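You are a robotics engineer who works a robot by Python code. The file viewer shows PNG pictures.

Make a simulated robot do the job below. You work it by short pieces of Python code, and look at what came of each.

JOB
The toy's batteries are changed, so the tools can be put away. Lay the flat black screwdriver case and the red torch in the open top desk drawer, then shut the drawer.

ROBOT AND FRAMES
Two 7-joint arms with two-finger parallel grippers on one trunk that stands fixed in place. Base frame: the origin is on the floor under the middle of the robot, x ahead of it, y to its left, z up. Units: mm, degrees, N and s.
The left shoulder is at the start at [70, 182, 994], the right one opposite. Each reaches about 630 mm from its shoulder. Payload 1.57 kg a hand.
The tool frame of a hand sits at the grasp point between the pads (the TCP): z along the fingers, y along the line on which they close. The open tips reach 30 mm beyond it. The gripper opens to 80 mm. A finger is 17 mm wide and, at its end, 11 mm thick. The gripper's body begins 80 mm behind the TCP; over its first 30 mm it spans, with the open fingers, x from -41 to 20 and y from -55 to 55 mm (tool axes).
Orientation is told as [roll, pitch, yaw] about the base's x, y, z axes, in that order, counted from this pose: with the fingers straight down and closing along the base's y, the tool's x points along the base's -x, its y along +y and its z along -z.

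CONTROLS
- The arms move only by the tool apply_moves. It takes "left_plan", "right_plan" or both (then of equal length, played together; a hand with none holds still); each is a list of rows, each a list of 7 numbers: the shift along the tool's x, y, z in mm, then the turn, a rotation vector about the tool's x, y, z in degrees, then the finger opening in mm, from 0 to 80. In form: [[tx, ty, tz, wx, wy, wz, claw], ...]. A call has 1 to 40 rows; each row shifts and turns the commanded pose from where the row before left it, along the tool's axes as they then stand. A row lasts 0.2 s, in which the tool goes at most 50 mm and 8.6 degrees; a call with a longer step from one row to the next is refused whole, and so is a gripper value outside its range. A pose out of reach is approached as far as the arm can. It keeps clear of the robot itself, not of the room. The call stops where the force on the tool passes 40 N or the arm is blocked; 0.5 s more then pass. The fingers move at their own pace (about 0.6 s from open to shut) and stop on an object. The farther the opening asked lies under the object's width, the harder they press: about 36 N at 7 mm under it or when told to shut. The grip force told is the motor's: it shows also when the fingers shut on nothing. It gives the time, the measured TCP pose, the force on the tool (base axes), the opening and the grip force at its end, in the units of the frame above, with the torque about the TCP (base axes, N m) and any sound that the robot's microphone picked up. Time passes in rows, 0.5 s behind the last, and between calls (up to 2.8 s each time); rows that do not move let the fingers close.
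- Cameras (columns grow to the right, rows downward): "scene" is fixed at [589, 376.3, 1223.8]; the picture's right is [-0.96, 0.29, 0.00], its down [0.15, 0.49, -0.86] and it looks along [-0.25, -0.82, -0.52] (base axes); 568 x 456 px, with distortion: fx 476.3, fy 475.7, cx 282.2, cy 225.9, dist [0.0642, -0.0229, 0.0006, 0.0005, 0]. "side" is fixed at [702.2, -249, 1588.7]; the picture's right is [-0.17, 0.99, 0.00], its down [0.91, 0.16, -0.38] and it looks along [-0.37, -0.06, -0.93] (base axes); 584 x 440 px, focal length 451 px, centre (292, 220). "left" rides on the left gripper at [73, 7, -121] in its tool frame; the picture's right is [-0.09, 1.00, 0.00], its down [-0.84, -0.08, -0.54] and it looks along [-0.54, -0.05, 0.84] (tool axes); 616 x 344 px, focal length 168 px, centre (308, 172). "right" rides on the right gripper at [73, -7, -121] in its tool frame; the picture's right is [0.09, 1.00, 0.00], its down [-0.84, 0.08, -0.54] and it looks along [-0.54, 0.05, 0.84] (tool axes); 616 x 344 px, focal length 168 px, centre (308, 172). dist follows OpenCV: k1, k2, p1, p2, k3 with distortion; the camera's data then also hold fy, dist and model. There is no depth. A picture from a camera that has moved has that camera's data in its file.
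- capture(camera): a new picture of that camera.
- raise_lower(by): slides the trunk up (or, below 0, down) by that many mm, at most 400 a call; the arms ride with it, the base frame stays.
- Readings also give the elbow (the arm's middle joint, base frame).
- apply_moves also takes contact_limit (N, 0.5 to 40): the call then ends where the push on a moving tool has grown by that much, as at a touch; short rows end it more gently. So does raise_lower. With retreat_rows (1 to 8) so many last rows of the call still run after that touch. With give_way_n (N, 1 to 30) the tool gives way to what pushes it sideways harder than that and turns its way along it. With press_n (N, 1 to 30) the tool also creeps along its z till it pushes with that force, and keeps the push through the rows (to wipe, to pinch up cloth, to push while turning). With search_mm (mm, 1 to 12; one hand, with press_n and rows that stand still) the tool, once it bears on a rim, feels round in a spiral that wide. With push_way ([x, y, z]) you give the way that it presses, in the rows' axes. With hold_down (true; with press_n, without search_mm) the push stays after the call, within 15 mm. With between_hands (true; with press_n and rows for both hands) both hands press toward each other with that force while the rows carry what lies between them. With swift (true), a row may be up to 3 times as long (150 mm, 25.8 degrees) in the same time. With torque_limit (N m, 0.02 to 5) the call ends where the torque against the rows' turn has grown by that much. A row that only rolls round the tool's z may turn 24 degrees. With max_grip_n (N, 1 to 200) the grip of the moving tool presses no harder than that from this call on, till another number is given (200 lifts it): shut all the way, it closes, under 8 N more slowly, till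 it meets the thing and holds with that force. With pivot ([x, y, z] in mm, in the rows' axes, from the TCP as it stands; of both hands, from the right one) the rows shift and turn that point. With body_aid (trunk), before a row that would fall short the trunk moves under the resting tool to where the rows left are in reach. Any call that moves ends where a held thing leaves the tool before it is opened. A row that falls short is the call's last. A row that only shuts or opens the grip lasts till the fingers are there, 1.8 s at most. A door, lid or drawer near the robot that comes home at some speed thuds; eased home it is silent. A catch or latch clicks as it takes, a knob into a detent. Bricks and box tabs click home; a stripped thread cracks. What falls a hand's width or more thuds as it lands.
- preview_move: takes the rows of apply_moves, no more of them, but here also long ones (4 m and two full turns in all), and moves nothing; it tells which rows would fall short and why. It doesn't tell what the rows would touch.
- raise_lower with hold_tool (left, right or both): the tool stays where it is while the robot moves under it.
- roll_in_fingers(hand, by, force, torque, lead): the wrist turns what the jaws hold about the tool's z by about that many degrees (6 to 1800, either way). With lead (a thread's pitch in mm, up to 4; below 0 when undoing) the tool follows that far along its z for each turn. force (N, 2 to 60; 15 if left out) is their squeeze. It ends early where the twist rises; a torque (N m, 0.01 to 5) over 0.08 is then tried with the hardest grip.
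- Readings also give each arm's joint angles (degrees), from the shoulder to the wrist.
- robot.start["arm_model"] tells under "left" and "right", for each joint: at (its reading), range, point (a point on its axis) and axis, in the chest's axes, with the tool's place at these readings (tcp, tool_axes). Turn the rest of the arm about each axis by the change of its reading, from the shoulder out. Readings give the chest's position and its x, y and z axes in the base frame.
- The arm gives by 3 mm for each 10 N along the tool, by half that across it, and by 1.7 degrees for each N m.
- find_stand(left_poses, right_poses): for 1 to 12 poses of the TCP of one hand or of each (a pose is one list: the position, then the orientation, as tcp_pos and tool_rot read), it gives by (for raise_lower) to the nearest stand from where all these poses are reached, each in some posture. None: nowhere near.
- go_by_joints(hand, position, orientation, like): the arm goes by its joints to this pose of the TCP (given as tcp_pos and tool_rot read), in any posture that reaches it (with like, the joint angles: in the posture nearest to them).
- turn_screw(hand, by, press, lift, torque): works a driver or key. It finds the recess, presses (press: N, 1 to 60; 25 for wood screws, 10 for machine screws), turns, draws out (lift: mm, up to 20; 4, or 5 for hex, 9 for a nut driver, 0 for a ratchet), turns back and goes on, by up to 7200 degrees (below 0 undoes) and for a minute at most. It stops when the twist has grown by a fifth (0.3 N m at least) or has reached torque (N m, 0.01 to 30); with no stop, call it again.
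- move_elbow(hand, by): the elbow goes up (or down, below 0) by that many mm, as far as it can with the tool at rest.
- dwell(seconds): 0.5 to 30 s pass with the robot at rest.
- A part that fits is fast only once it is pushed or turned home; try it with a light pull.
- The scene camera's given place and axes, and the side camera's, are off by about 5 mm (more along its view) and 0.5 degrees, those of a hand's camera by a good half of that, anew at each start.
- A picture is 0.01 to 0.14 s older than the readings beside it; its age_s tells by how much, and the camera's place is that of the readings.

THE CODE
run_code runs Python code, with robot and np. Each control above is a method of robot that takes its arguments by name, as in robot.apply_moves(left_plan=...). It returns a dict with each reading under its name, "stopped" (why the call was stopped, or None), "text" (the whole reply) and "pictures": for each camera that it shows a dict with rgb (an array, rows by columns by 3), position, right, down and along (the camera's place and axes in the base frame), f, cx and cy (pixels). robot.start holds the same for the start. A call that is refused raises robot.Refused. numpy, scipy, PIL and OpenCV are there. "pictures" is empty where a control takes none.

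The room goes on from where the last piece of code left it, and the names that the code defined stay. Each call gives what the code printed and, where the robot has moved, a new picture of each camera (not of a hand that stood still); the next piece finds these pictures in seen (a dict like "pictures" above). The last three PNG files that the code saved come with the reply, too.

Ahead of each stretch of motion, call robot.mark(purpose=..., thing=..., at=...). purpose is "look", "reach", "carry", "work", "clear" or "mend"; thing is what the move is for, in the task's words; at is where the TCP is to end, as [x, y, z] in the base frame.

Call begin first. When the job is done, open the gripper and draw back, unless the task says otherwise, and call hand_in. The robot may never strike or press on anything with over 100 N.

Request:
begin()

```text
The code runs in /workdir/runs/start0.
clock: 0.0
left_tcp_pos: [327.4, -34.9, 955.6]
left_tool_rot: [0.1, 0.0, 0.0]
left_ft_force: [-0.3, -0.1, 0.6]
left_wrist_torque: [0.02, 0.0, 0.01]
left_width: 79.9
left_grip_force: 0.0
left_joint angles: [110.3, -5.7, -68.3, 66.4, 102.1, -115.2, 78.8]
left_elbow: [270.1, 139.0, 1074.9]
right_tcp_pos: [248.0, -288.7, 1036.3]
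right_tool_rot: [0.1, 0.1, 0.0]
right_ft_force: [-0.1, -0.2, 0.9]
right_wrist_torque: [-0.01, -0.01, 0.0]
right_width: 80.0
right_grip_force: 0.1
right_joint angles: [4.5, 130.9, 30.0, 91.5, -42.8, 115.2, -157.5]
right_elbow: [77.9, -341.5, 1148.1]
trunk travel left (down, up): [-632.0, 308.0]
chest position: [1.9, -1.4, 994.1]
chest axes: [[1.0, 0.0, -0.002], [0.0, 1.0, 0.0017], [0.002, -0.0017, 1.0]]
at 0 s; pictures: scene, right, left, side
```

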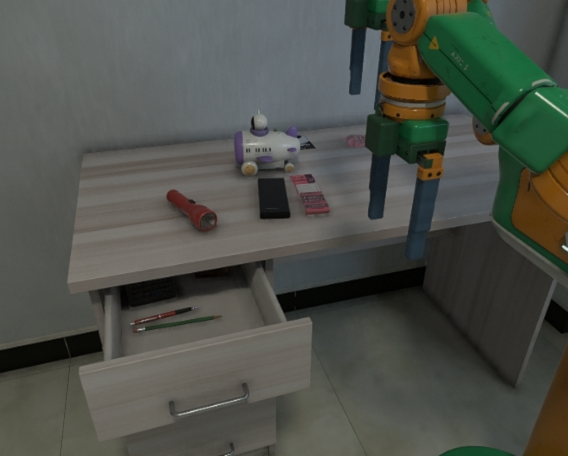

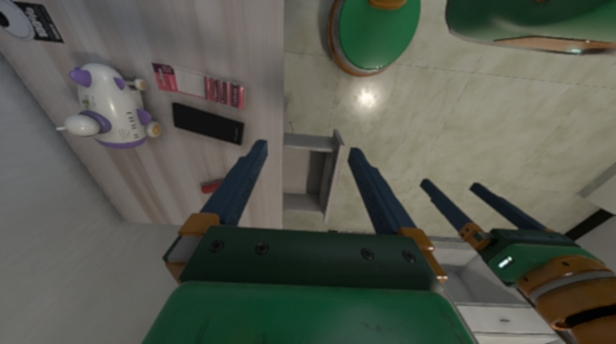

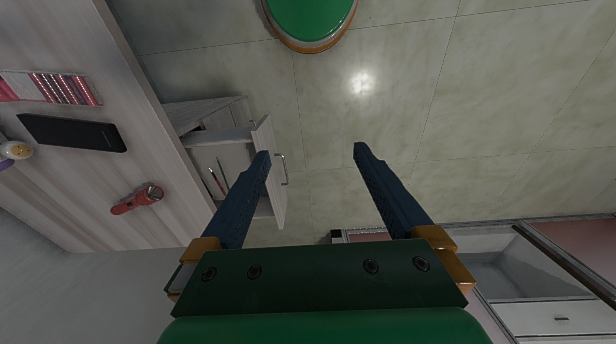

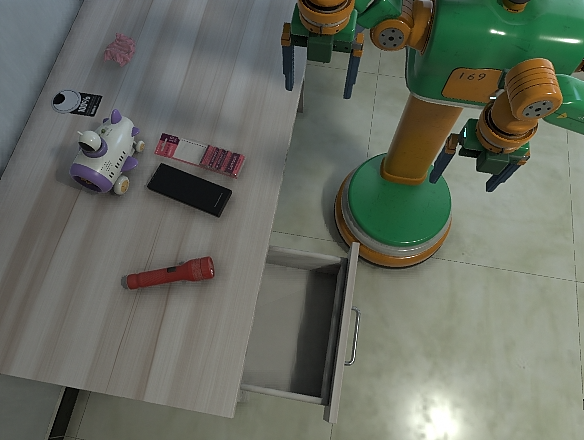

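```python
import numpy as np, cv2, json
from PIL import Image
S=robot.start
print(S.keys())
for k,v in S['pictures'].items():
    print(k,{a:(b if a!='rgb' else b.shape) for a,b in v.items()})
print(S['arm_model'])
def save(p,name,box=None,s=3):
    im=Image.fromarray(p['rgb'])
    if box: im=im.crop(box)
    im=im.resize((im.width*s,im.height*s),Image.BICUBIC); im.save(name)
save(S['pictures']['scene'],'scene.png',s=3)
save(S['pictures']['side'],'side.png',s=3)
save(S['pictures']['left'],'left.png',s=3)
```

```text
dict_keys(['stopped', 'text', 'clock', 'left_tcp_pos', 'left_tool_rot', 'left_ft_force', 'left_wrist_torque', 'left_width', 'left_grip_force', 'left_joint angles', 'left_elbow', 'right_tcp_pos', 'right_tool_rot', 'right_ft_force', 'right_wrist_torque', 'right_width', 'right_grip_force', 'right_joint angles', 'right_elbow', 'trunk travel left (down, up)', 'chest position', 'chest axes', 'pictures', 'arm_model'])
scene {'position': array([ 589. ,  376.3, 1223.8]), 'right': array([-0.9563,  0.2925,  0.    ]), 'down': array([ 0.1508,  0.493 , -0.8568]), 'along': array([-0.2506, -0.8194, -0.5156]), 'f': 476.3, 'cx': 282.2, 'cy': 225.9, 'fy': 475.7, 'dist': array([ 0.0642, -0.0229,  0.0006,  0.0005,  0.    ]), 'model': 'radial', 'age_s': 0.092, 'rgb': (456, 568, 3)}
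right {'position': array([ 174.7, -294.5, 1158.4]), 'right': array([-0.0931,  0.9956,  0.0016]), 'down': array([0.8371, 0.0774, 0.5415]), 'along': array([ 0.539 ,  0.0517, -0.8408]), 'f': 167.9, 'cx': 308.0, 'cy': 172.0, 'age_s': 0.046, 'rgb': (344, 616, 3)}
left {'position': array([ 254.8,  -29.3, 1077.2]), 'right': array([0.0908, 0.9959, 0.0013]), 'down': array([ 0.8382, -0.0771,  0.5399]), 'along': array([ 0.5377, -0.0479, -0.8418]), 'f': 167.9, 'cx': 308.0, 'cy': 172.0, 'age_s': 0.038, 'rgb': (344, 616, 3)}
side {'position': array([ 702.2, -249. , 1588.7]), 'right': array([-0.1723,  0.9851,  0.    ]), 'down': array([ 0.9126,  0.1596, -0.3765]), 'along': array([-0.3709, -0.0649, -0.9264]), 'f': 451.0, 'cx': 292.0, 'cy': 220.0, 'age_s': 0.08, 'rgb': (440, 584, 3)}
{'left': {'at': [110.28, -5.74, -68.29, 66.44, 102.11, -115.2, 78.83], 'range': [[-66.0, 170.0], [-23.0, 147.0], [-147.0, 147.0], [2.0, 144.0], [-164.0, 164.0], [-115.0, 115.0], [-172.0, 172.0]], 'point': [[68.0, 131.5, -0.3], [68.0, 183.7, -0.4], [129.1, 177.2, 22.4], [266.9, 141.3, 82.4], [299.2, 90.4, 114.4], [323.2, -31.2, 173.1], [323.3, -31.3, 118.1]], 'axis': [[0.0, -1.0, 0.0017], [-0.3484, 0.0016, 0.9373], [-0.9326, 0.0994, -0.3469], [0.2891, -0.3695, -0.8831], [-0.1749, 0.8866, -0.4282], [-0.9809, -0.1945, -0.0021], [-0.0026, 0.0022, 1.0]], 'slides': [False, False, False, False, False, False, False], 'tcp': [323.8, -31.6, -36.9], 'tool_axes': [[-1.0, -0.0007, -0.0026], [-0.0007, 1.0, -0.0022], [0.0026, -0.0022, -1.0]]}, 'right': {'at': [4.46, 130.93, 29.97, 91.46, -42.8, 115.23, -157.51], 'range': [[-66.0, 170.0], [-23.0, 147.0], [-147.0, 147.0], [2.0, 144.0], [-164.0, 164.0], [-115.0, 115.0], [-172.0, 172.0]], 'point': [[68.0, -128.1, 0.2], [68.0, -180.3, 0.2], [64.6, -229.8, 43.1], [75.3, -337.8, 153.1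], [128.4, -332.1, 195.6], [242.8, -284.5, 254.3], [243.0, -284.6, 199.3]], 'axis': [[0.0, -1.0, 0.0017], [-0.9968, -0.0001, -0.0797], [-0.0522, -0.7544, 0.6543], [-0.5501, 0.5686, 0.6116], [0.8345, 0.3472, 0.4279], [-0.3826, 0.9239, -0.0034], [0.003, -0.0024, -1.0]], 'slides': [False, False, False, False, False, False, False], 'tcp': [243.5, -285.0, 44.3], 'tool_axes': [[-1.0, -0.0001, -0.003], [-0.0001, 1.0, -0.0024], [0.003, -0.0024, -1.0]]}}
at 0 s; pictures: scene.png, side.png, left.png
```

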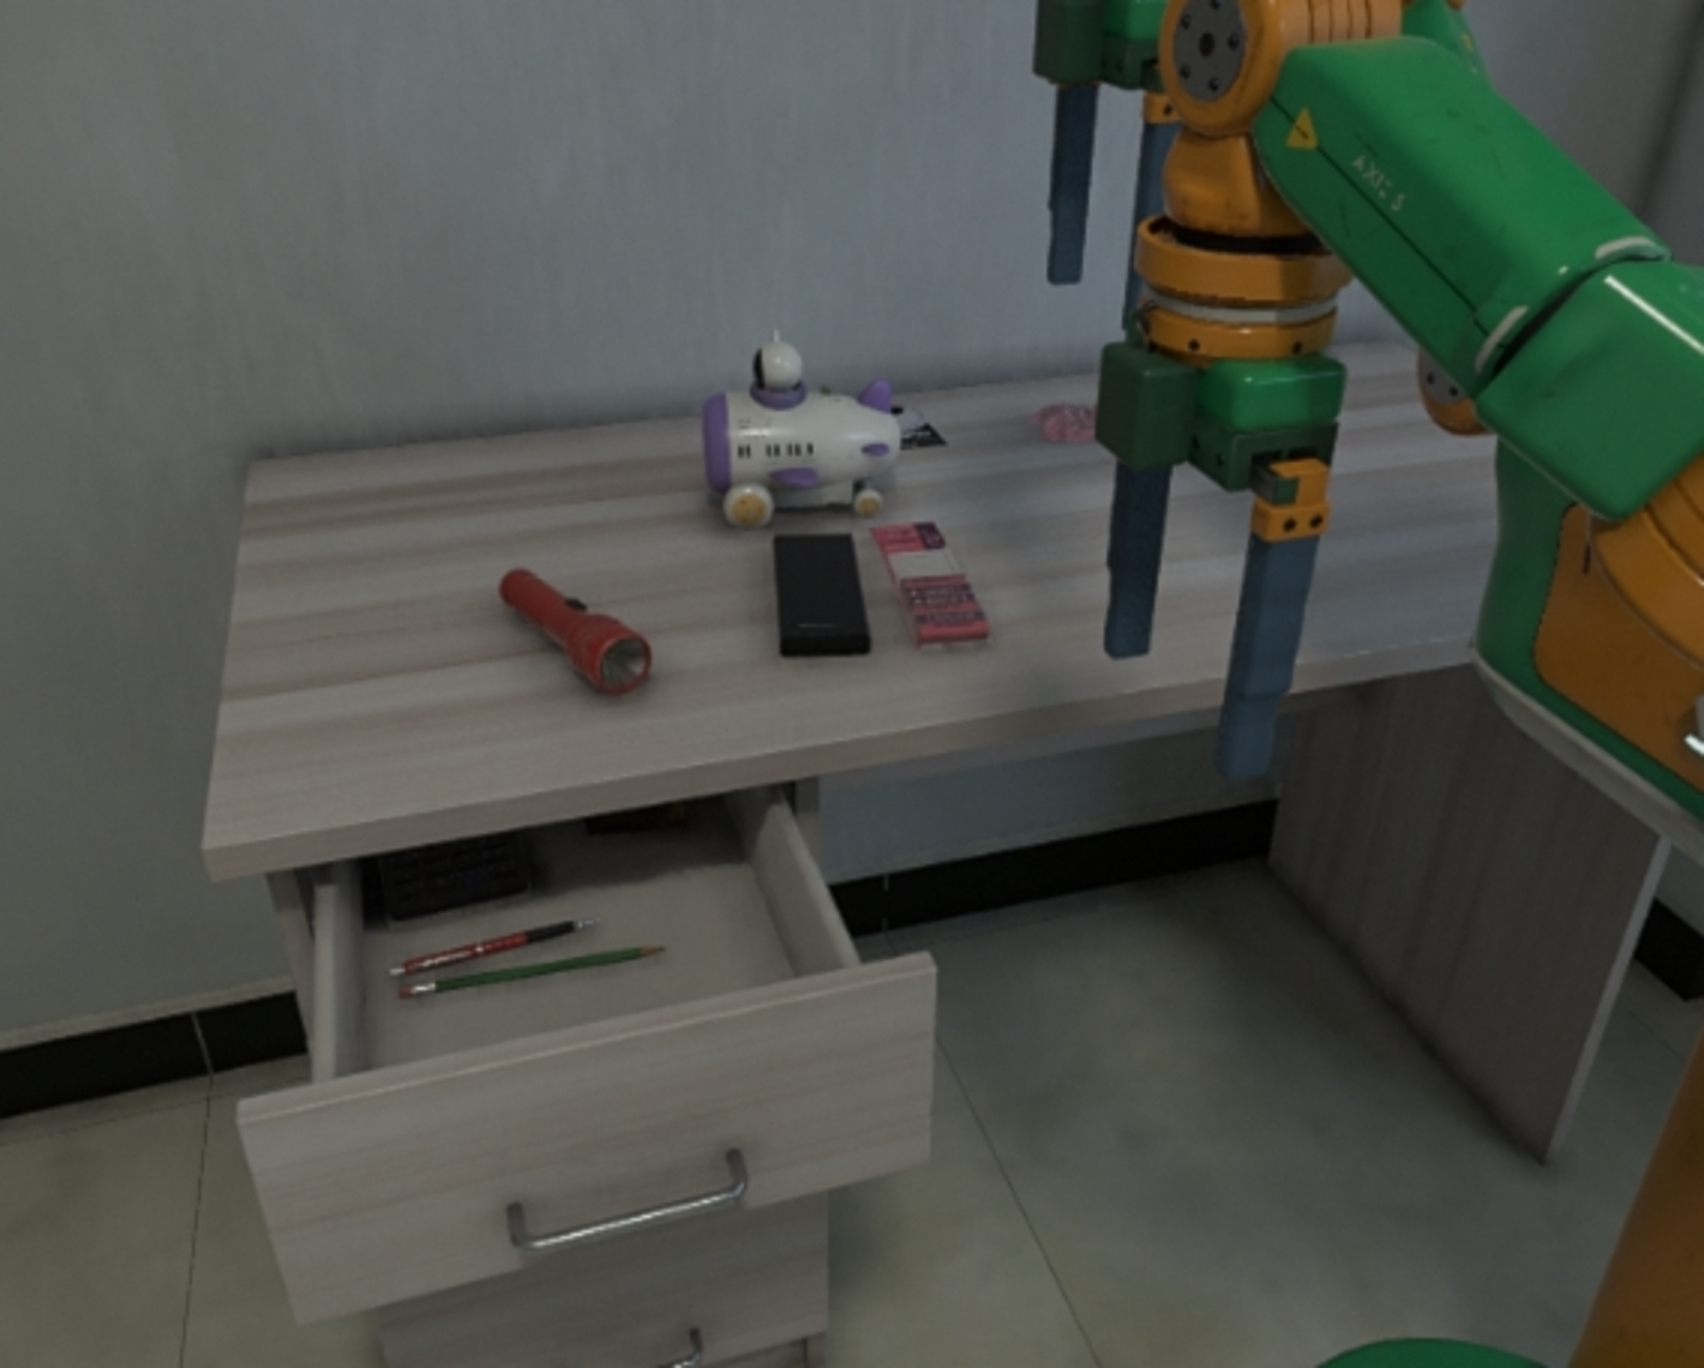

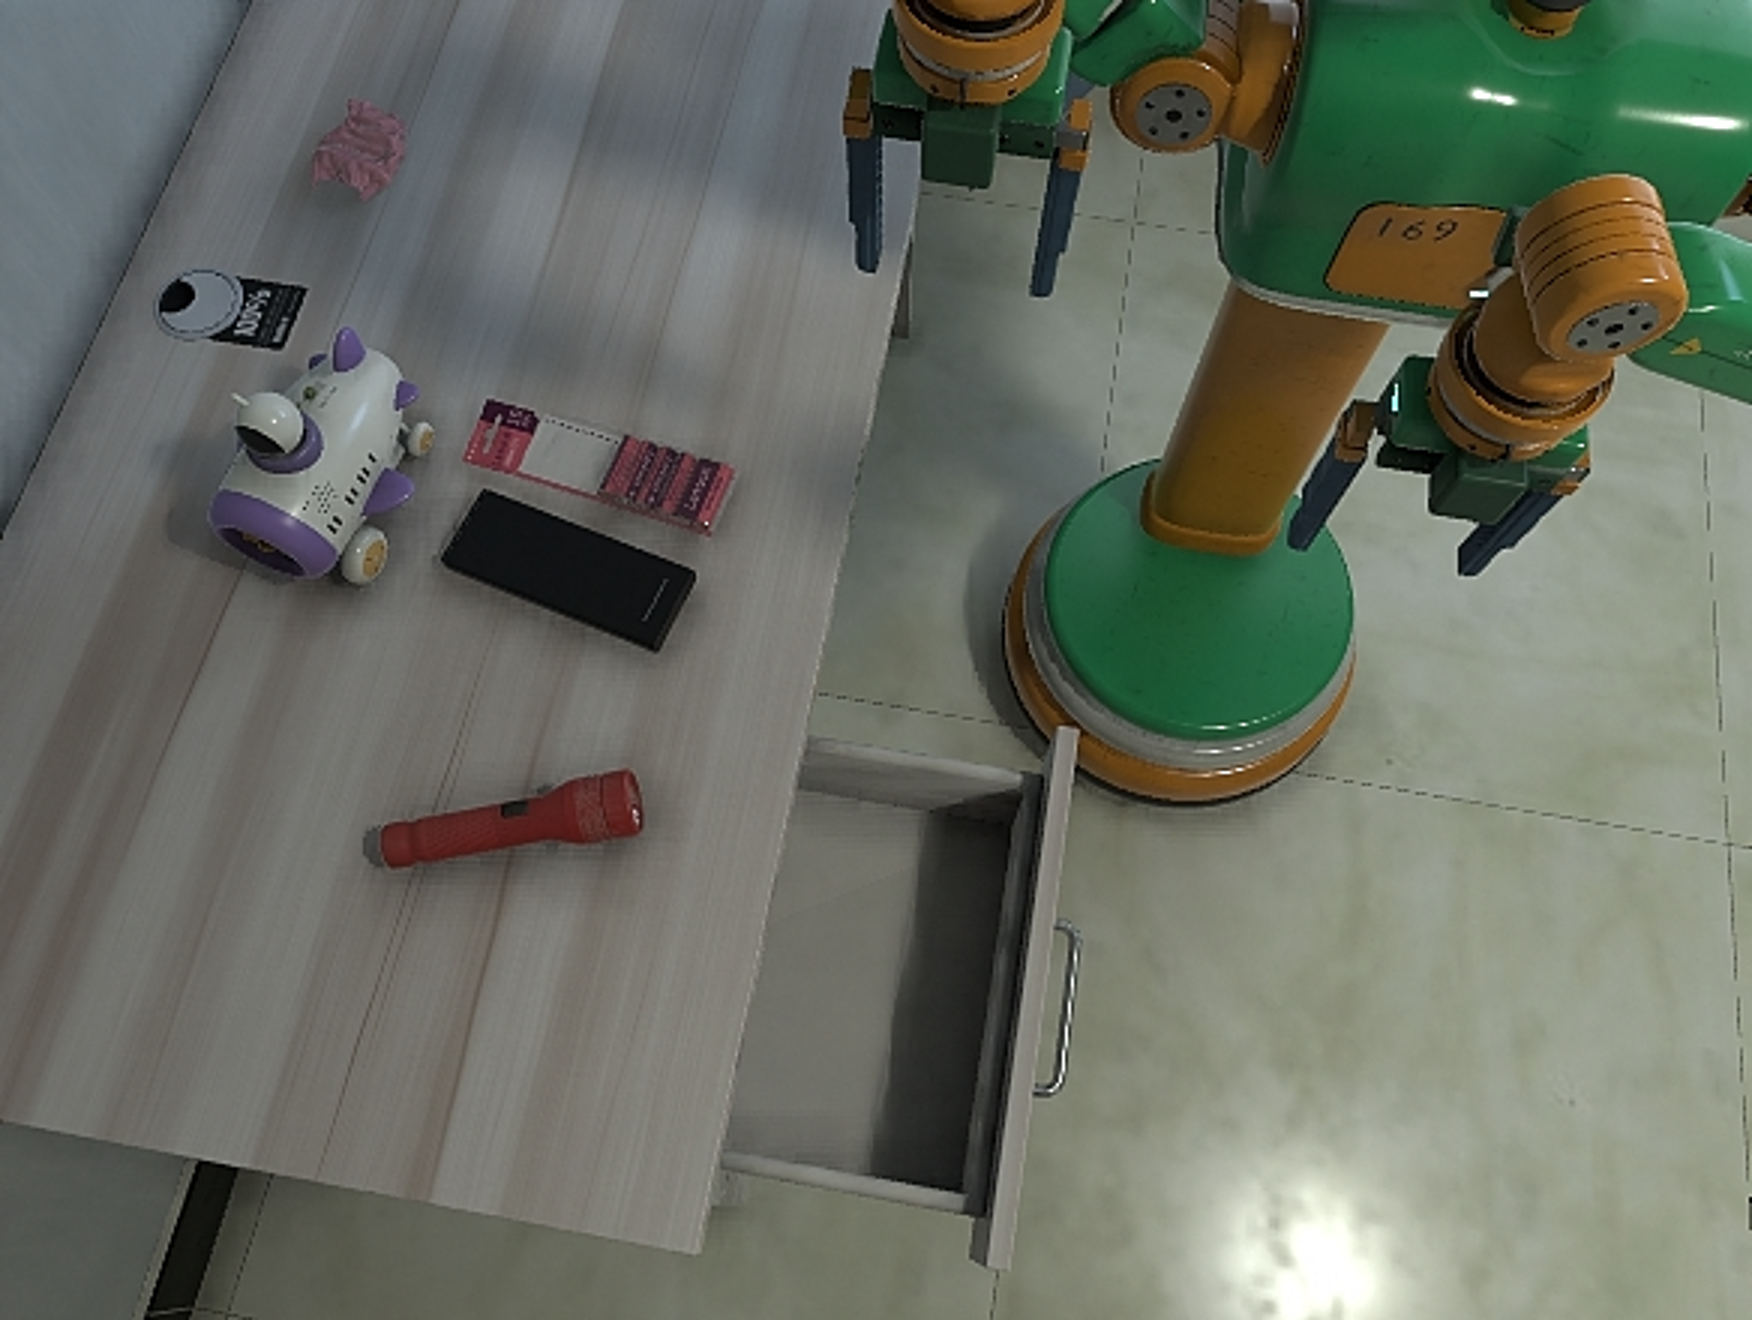

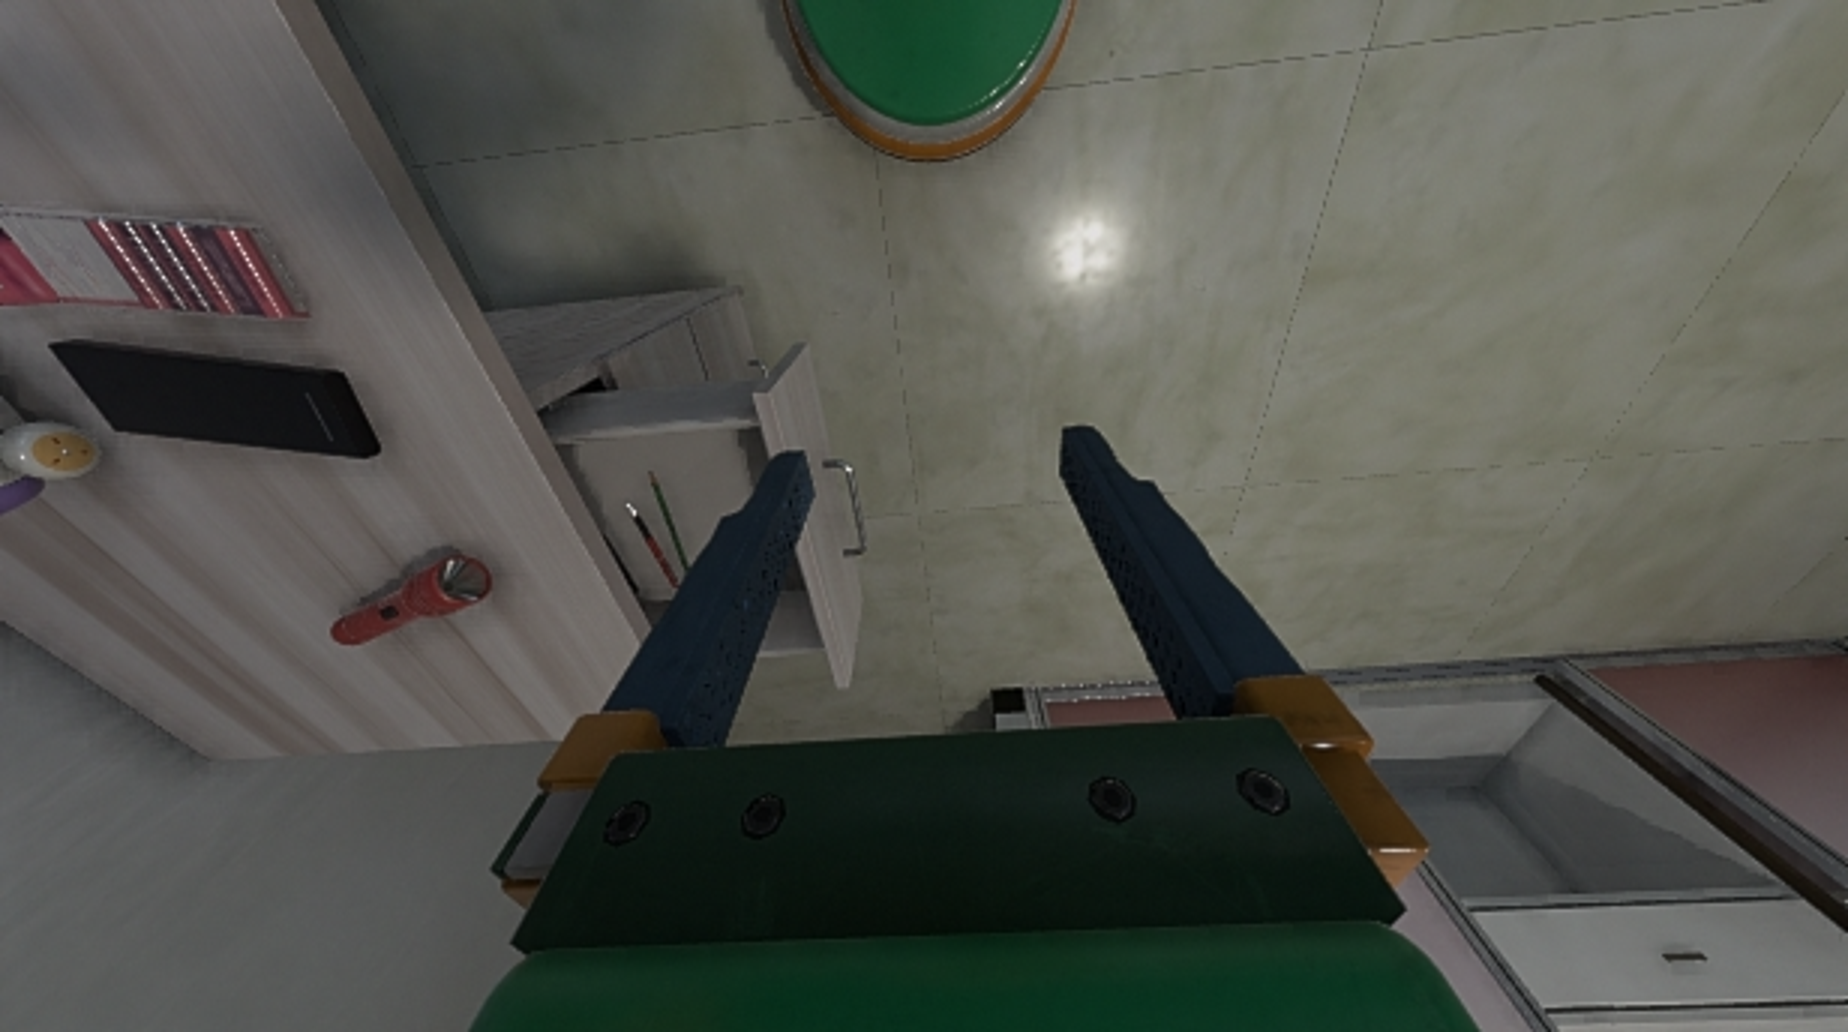

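```python
P0=S['pictures']
def ray(p,u,v):
    if 'dist' in p and p.get('dist') is not None:
        K=np.array([[p['f'],0,p['cx']],[0,p.get('fy',p['f']),p['cy']],[0,0,1]])
        x,y=cv2.undistortPoints(np.array([[[u,v]]],float),K,np.array(p['dist']))[0,0]
    else:
        x=(u-p['cx'])/p['f']; y=(v-p['cy'])/p['f']
    d=np.array(p['right'])*x+np.array(p['down'])*y+np.array(p['along'])
    return np.array(p['position'],float),d/np.linalg.norm(d)
def proj(p,X):
    d=np.array(X,float)-p['position']
    c=np.array([d@p['right'],d@p['down'],d@p['along']]); x,y=c[0]/c[2],c[1]/c[2]
    if p.get('dist') is not None:
        k1,k2,p1,p2,k3=p['dist']; r2=x*x+y*y; f=1+k1*r2+k2*r2**2+k3*r2**3
        x,y=x*f+2*p1*x*y+p2*(r2+2*x*x), y*f+p1*(r2+2*y*y)+2*p2*x*y
    return np.array([p['cx']+p['f']*x,p['cy']+p.get('fy',p['f'])*y])
def tri(*obs):
    A=np.zeros((3,3));b=np.zeros(3);R=[]
    for p,u,v in obs:
        o,d=ray(p,u,v);M=np.eye(3)-np.outer(d,d);A+=M;b+=M@o;R.append((o,M))
    X=np.linalg.solve(A,b)
    return X.round(1),[round(float(np.linalg.norm(M@(X-o))),1) for o,M in R]
def onz(p,u,v,z):
    o,d=ray(p,u,v);return (o+d*(z-o[2])/d[2]).round(1)
def z3(c,u,v,s=3): return (P0[c],(u+.5)/s-.5,(v+.5)/s-.5)
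F={
'desk corner front':[z3('scene',203,849),z3('side',700,1253)],
'drawer front top far x (outer)':[z3('scene',240,1117),z3('side',1008,1268),z3('left',848,686)],
'drawer front top near x(outer)':[z3('scene',936,964),z3('side',1078,730),z3('left',767,394)],
'case A(+x,+y)':[z3('scene',780,639),z3('side',657,649),z3('left',362,456)],
'case B(-x,+y)':[z3('scene',869,637),z3('side',695,572),z3('left',325,369)],
'case C(-x,-y)':[z3('scene',851,534),z3('side',484,489),z3('left',50,345)],
'case D(+x,-y)':[z3('scene',774,535),z3('side',441,560),z3('left',113,430)],
'torch switch':[z3('scene',575,603),z3('side',513,809),z3('left',389,612)],
'torch lens':[z3('scene',625,664),z3('side',636,802),z3('left',465,579)],
'pencil tip':[z3('scene',664,948),z3('left',652,472)],
'pen tip':[z3('scene',600,920),z3('left',628,503)],
'handle 1':[z3('scene',741,1188),z3('side',1075,932),z3('left',848,465)],
'handle 2':[z3('scene',523,1245),z3('side',1057,1090),z3('left',862,551)],
}
for k,v in F.items(): print(k,*tri(*v), tri(*v[:2])[0])
save(P0['right'],'right.png',s=3)
save(P0['scene'],'a.png',box=(60,230,330,456),s=6)
save(P0['side'],'b.png',box=(210,220,400,440),s=6)
```

```text
desk corner front [ 744.2 -346.9  724. ] [1.6, 1.6] [ 744.2 -346.9  724. ]
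drawer front top far x (outer) [ 721.3 -163.4  694.9] [1.6, 2.6, 3.1] [ 721.3 -165.4  694.8]
drawer front top near x(outer) [ 373.4 -163.7  696.7] [0.9, 1.5, 1.1] [ 373.  -164.5  696.2]
case A(+x,+y) [ 380.4 -458.   739.2] [2.1, 1.3, 1.0] [ 381.3 -457.   740.4]
case B(-x,+y) [ 318.7 -445.7  735.7] [3.5, 2.0, 2.5] [ 320.3 -444.9  738.9]
case C(-x,-y) [ 284.  -606.5  739.6] [1.8, 3.7, 2.0] [ 282.7 -607.8  739.1]
case D(+x,-y) [ 343.  -620.6  740.1] [1.9, 2.8, 1.0] [ 342.5 -621.1  740.2]
torch switch [ 512.1 -515.5  758.2] [1.2, 3.1, 2.4] [ 511.3 -517.   758.2]
torch lens [ 491.  -442.4  747.2] [0.8, 2.7, 2.1] [ 490.  -444.   746.4]
pencil tip [ 491.9 -362.2  568.4] [1.2, 1.2] [ 491.9 -362.2  568.4]
pen tip [ 529.1 -406.   567.3] [0.3, 0.3] [ 529.1 -406.   567.3]
handle 1 [ 490.9 -136.2  592.6] [1.3, 2.3, 3.1] [ 490.7 -138.3  591.9]
handle 2 [ 604.7 -136.8  593. ] [1.6, 2.2, 0.9] [ 604.4 -137.5  592. ]
at 0 s; pictures: right.png, a.png, b.png
```

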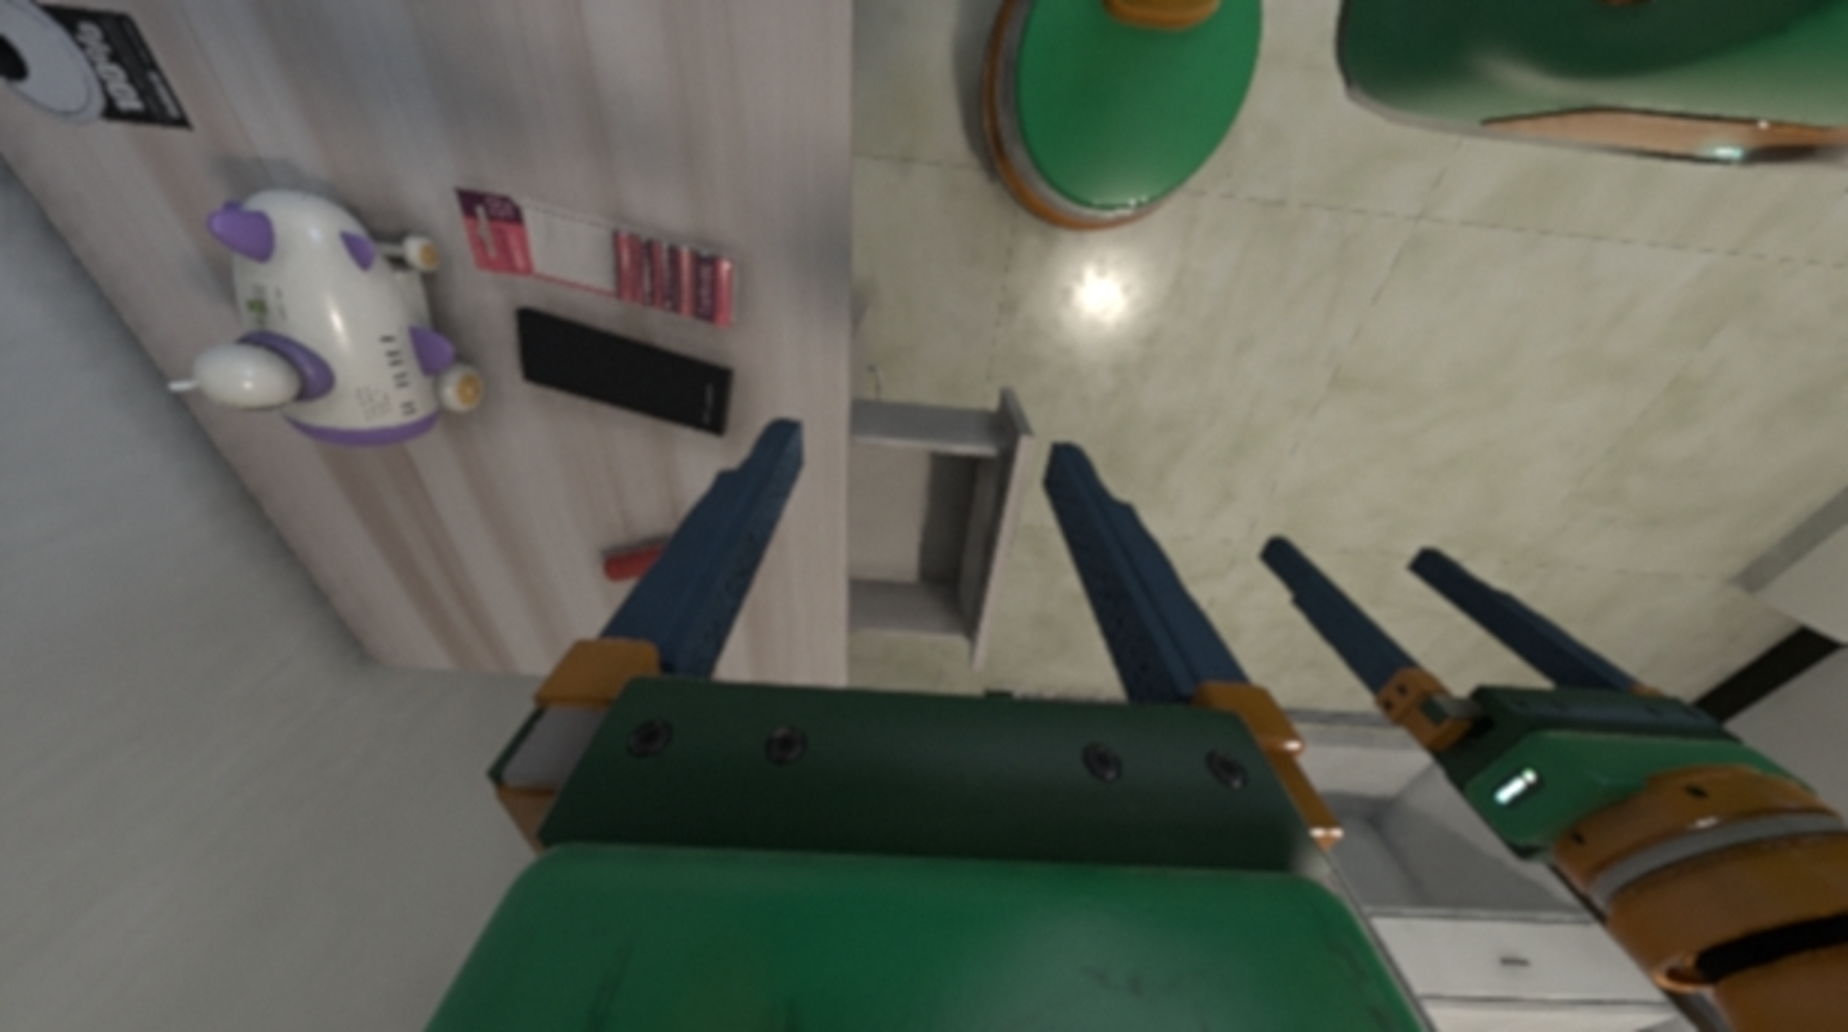

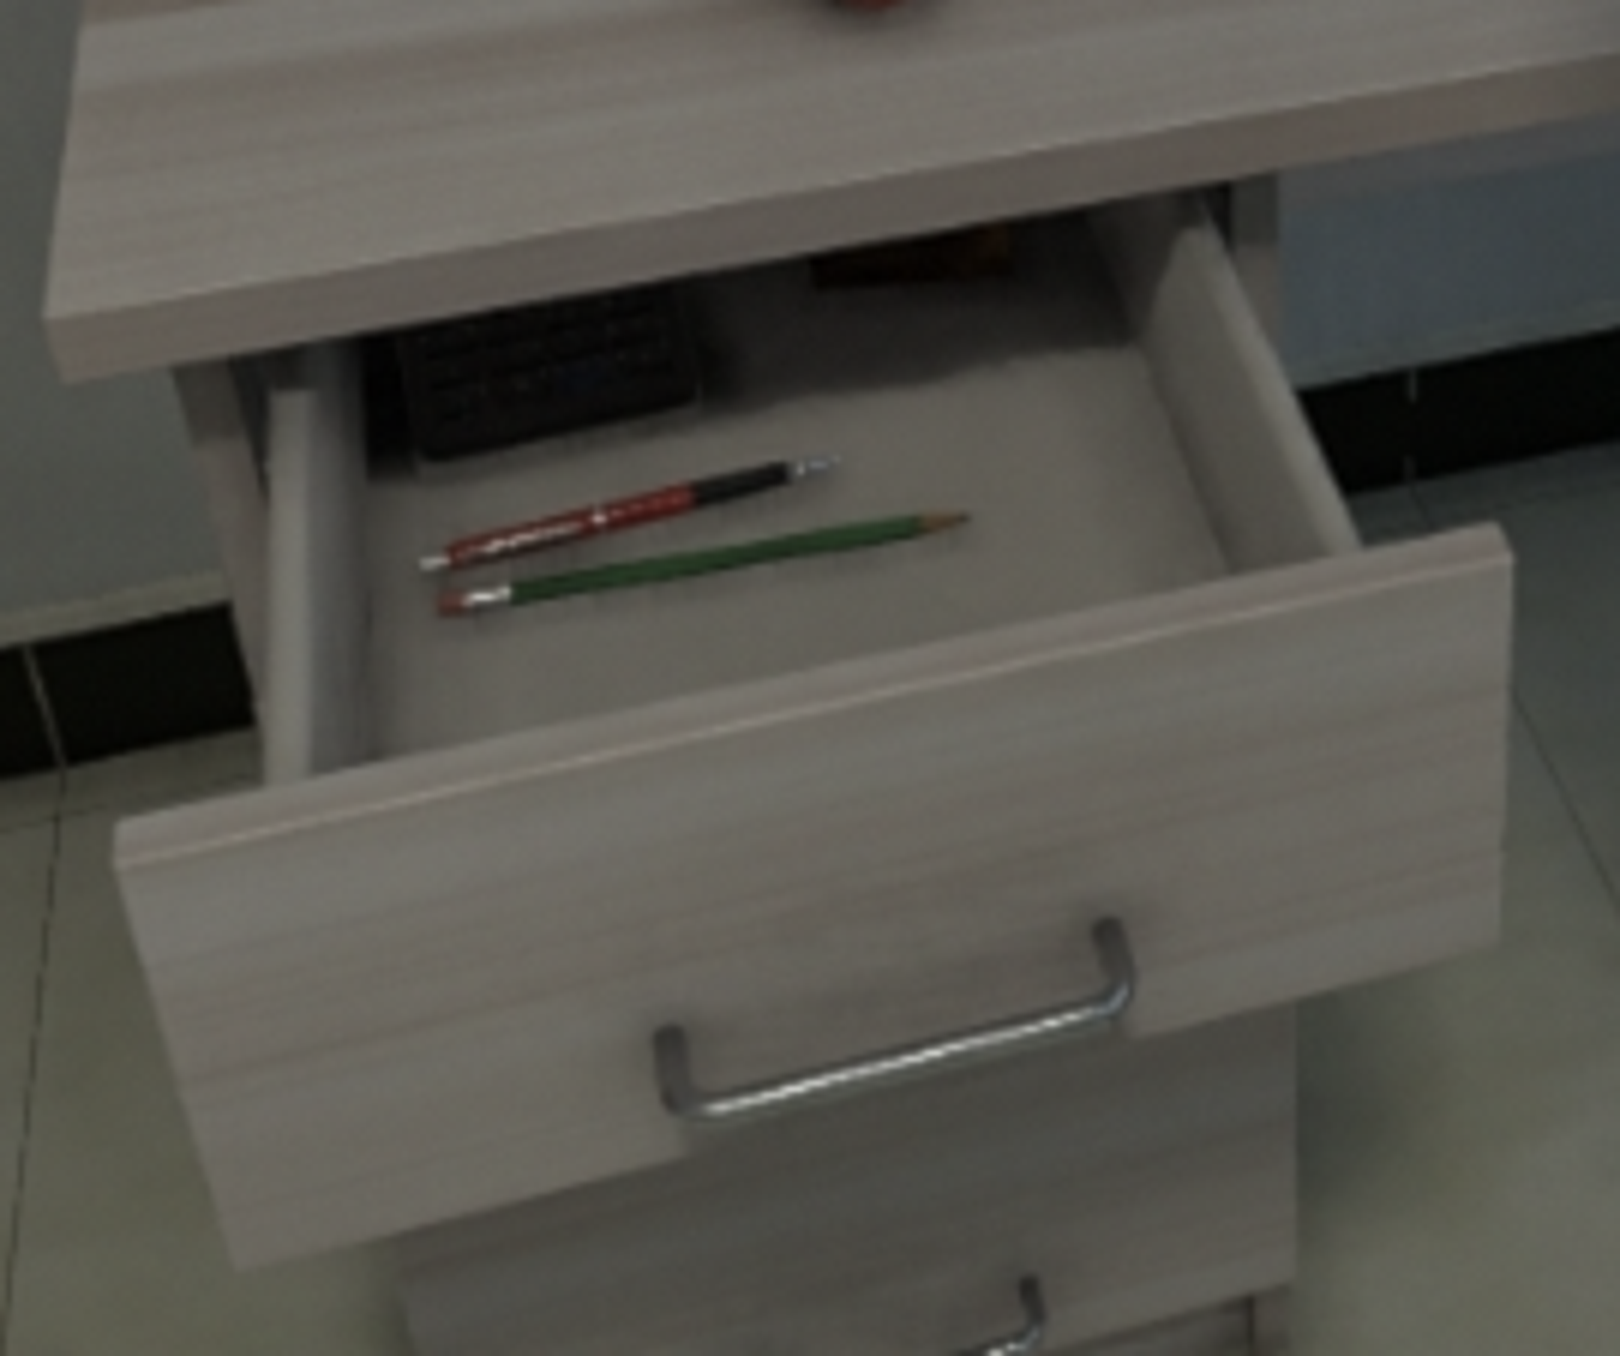

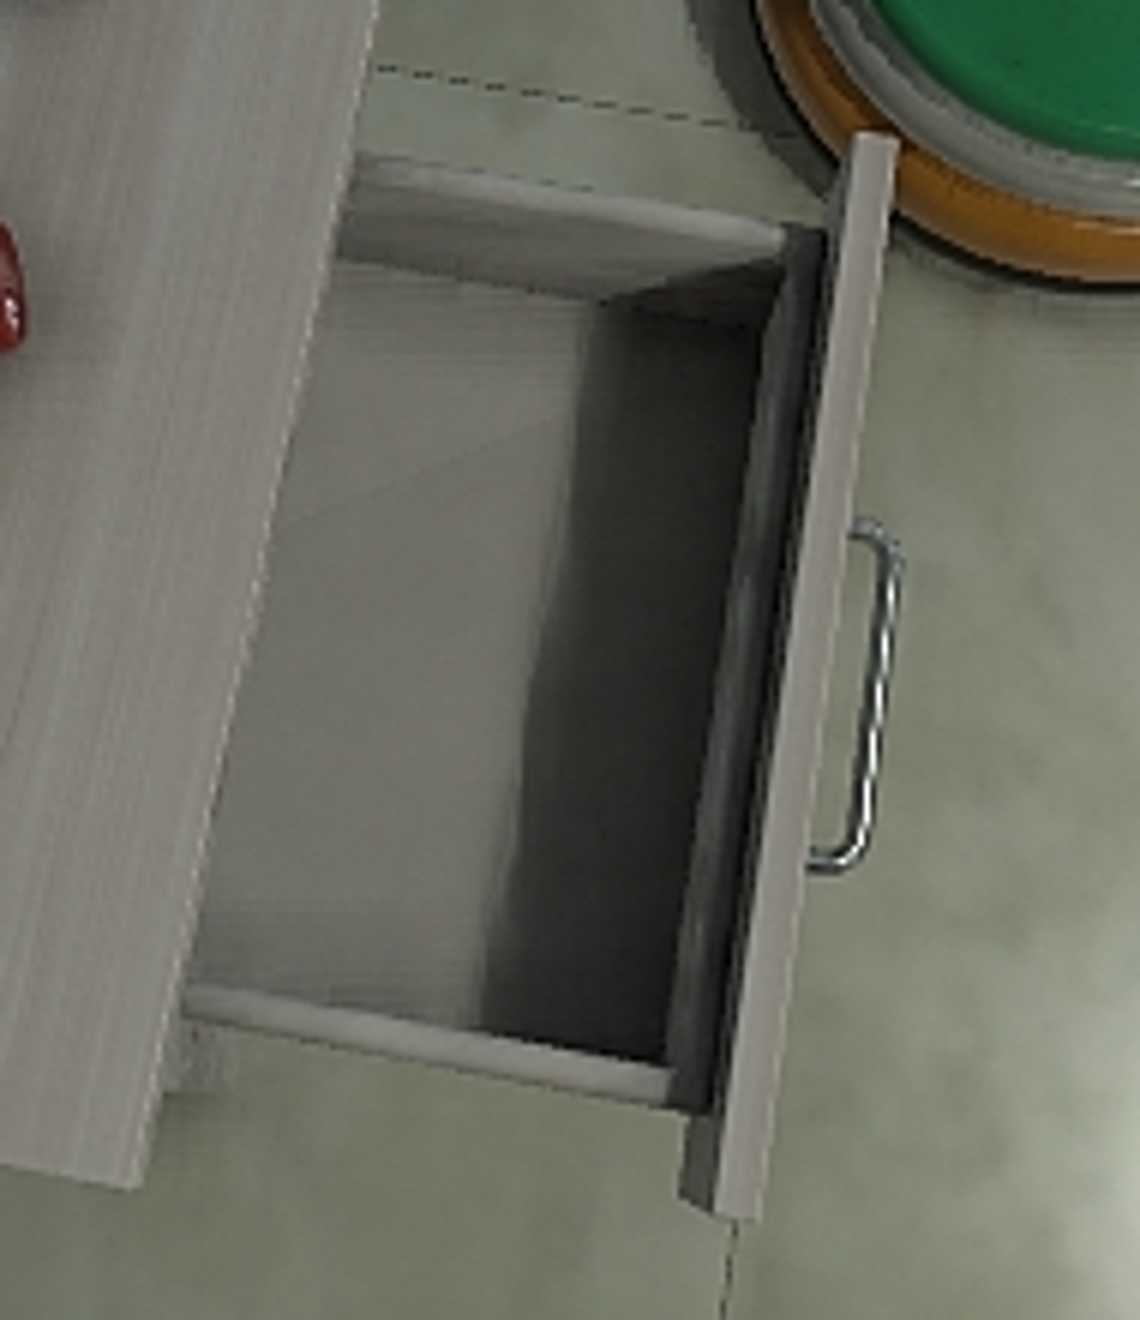

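```python
def zb(u,v): return (P0['side'],210+(u+.5)/6-.5,220+(v+.5)/6-.5)
def za(u,v): return (P0['scene'],60+(u+.5)/6-.5,230+(v+.5)/6-.5)
def ony(p,u,v,y):
    o,d=ray(p,u,v);return (o+d*(y-o[1])/d[1]).round(1)
def onx(p,u,v,x):
    o,d=ray(p,u,v);return (o+d*(x-o[0])/d[0]).round(1)
for z in (640,650,660,670):
    print(z,'side: near wall top out/in',onz(*zb(560,190),z),onz(*zb(555,218),z),'far wall in/out',onz(*zb(430,1022),z),onz(*zb(425,1058),z),'front wall in',onz(*zb(668,1062),z),onz(*zb(785,258),z))
    print('   scene: near wall out/in',onz(*za(1300,405),z),onz(*za(1270,410),z),'far in/out',onz(*za(310,600),z),onz(*za(268,600),z))
for z in (555,560,565,570):
    print(z,'floor/near wall',onz(*zb(560,292),z),onz(*za(1190,470),z),'floor/far wall',onz(*za(372,600),z))
print('front panel inner',onz(*zb(858,133),696),onz(*zb(716,1213),696),'outer',onz(*zb(898,138),696),onz(*zb(760,1220),696))
print('desk edge',onz(*zb(378,10),724),onz(*zb(138,1188),724), onz(*z3('right',851,300),724), onz(*z3('right',849,600),724))
print('pencil end',onz(*za(438,605),568),'pen end',onz(*za(420,565),568))
print('desk underside',ony(*za(62,382),-347))
save(P0['side'],'a.png',box=(130,120,260,230),s=10)
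save(P0['side'],'b.png',box=(110,240,230,305),s=10)
save(P0['scene'],'c.png',box=(155,165,340,240),s=9)
```

```text
640 side: near wall top out/in [ 391.6 -278.9  640. ] [ 402.6 -278.9  640. ] far wall in/out [ 681.8 -274.1  640. ] [ 692.9 -273.7  640. ] front wall in [ 680.4 -195.3  640. ] [ 403.1 -193.8  640. ]
   scene: near wall out/in [ 392.9 -303.5  640. ] [ 402.7 -303.9  640. ] far in/out [ 690.5 -304.8  640. ] [ 701.9 -308.4  640. ]
650 side: near wall top out/in [ 394.9 -278.6  650. ] [ 405.7 -278.6  650. ] far wall in/out [ 682.  -273.8  650. ] [ 693.  -273.4  650. ] front wall in [ 680.7 -195.9  650. ] [ 406.3 -194.4  650. ]
   scene: near wall out/in [ 396.3 -291.8  650. ] [ 405.9 -292.3  650. ] far in/out [ 688.7 -293.1  650. ] [ 700.  -296.7  650. ]
660 side: near wall top out/in [ 398.2 -278.2  660. ] [ 408.9 -278.3  660. ] far wall in/out [ 682.2 -273.6  660. ] [ 693.1 -273.2  660. ] front wall in [ 680.9 -196.5  660. ] [ 409.5 -195.   660. ]
   scene: near wall out/in [ 399.7 -280.2  660. ] [ 409.1 -280.6  660. ] far in/out [ 687.  -281.4  660. ] [ 698. -285.  660.]
670 side: near wall top out/in [ 401.4 -277.9  670. ] [ 412. -278.  670.] far wall in/out [ 682.4 -273.3  670. ] [ 693.2 -272.9  670. ] front wall in [ 681.1 -197.   670. ] [ 412.6 -195.6  670. ]
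   scene: near wall out/in [ 403.  -268.5  670. ] [ 412.3 -268.9  670. ] far in/out [ 685.3 -269.8  670. ] [ 696.1 -273.2  670. ]
555 floor/near wall [ 405.5 -274.6  555. ] [ 411.5 -379.8  555. ] floor/far wall [ 685.9 -397.7  555. ]
560 floor/near wall [ 407.  -274.5  560. ] [ 412.8 -374.1  560. ] floor/far wall [ 685.1 -392.   560. ]
565 floor/near wall [ 408.4 -274.4  565. ] [ 414.1 -368.5  565. ] floor/far wall [ 684.4 -386.2  565. ]
570 floor/near wall [ 409.8 -274.3  570. ] [ 415.4 -362.8  570. ] floor/far wall [ 683.7 -380.4  570. ]
front panel inner [ 371.4 -178.   696. ] [ 721.1 -178.   696. ] outer [ 370.8 -164.   696. ] [ 720.8 -164.6  696. ]
desk edge [ 365.7 -348.6  724. ] [ 743.1 -347.9  724. ] [ 252.4 -346.2  724. ] [ 574.  -344.1  724. ]
pencil end [ 663.8 -373.9  568. ] pen end [ 668.8 -395.   568. ]
desk underside [ 746.6 -347.   701.2]
at 0 s; pictures: a.png, b.png, c.png
```

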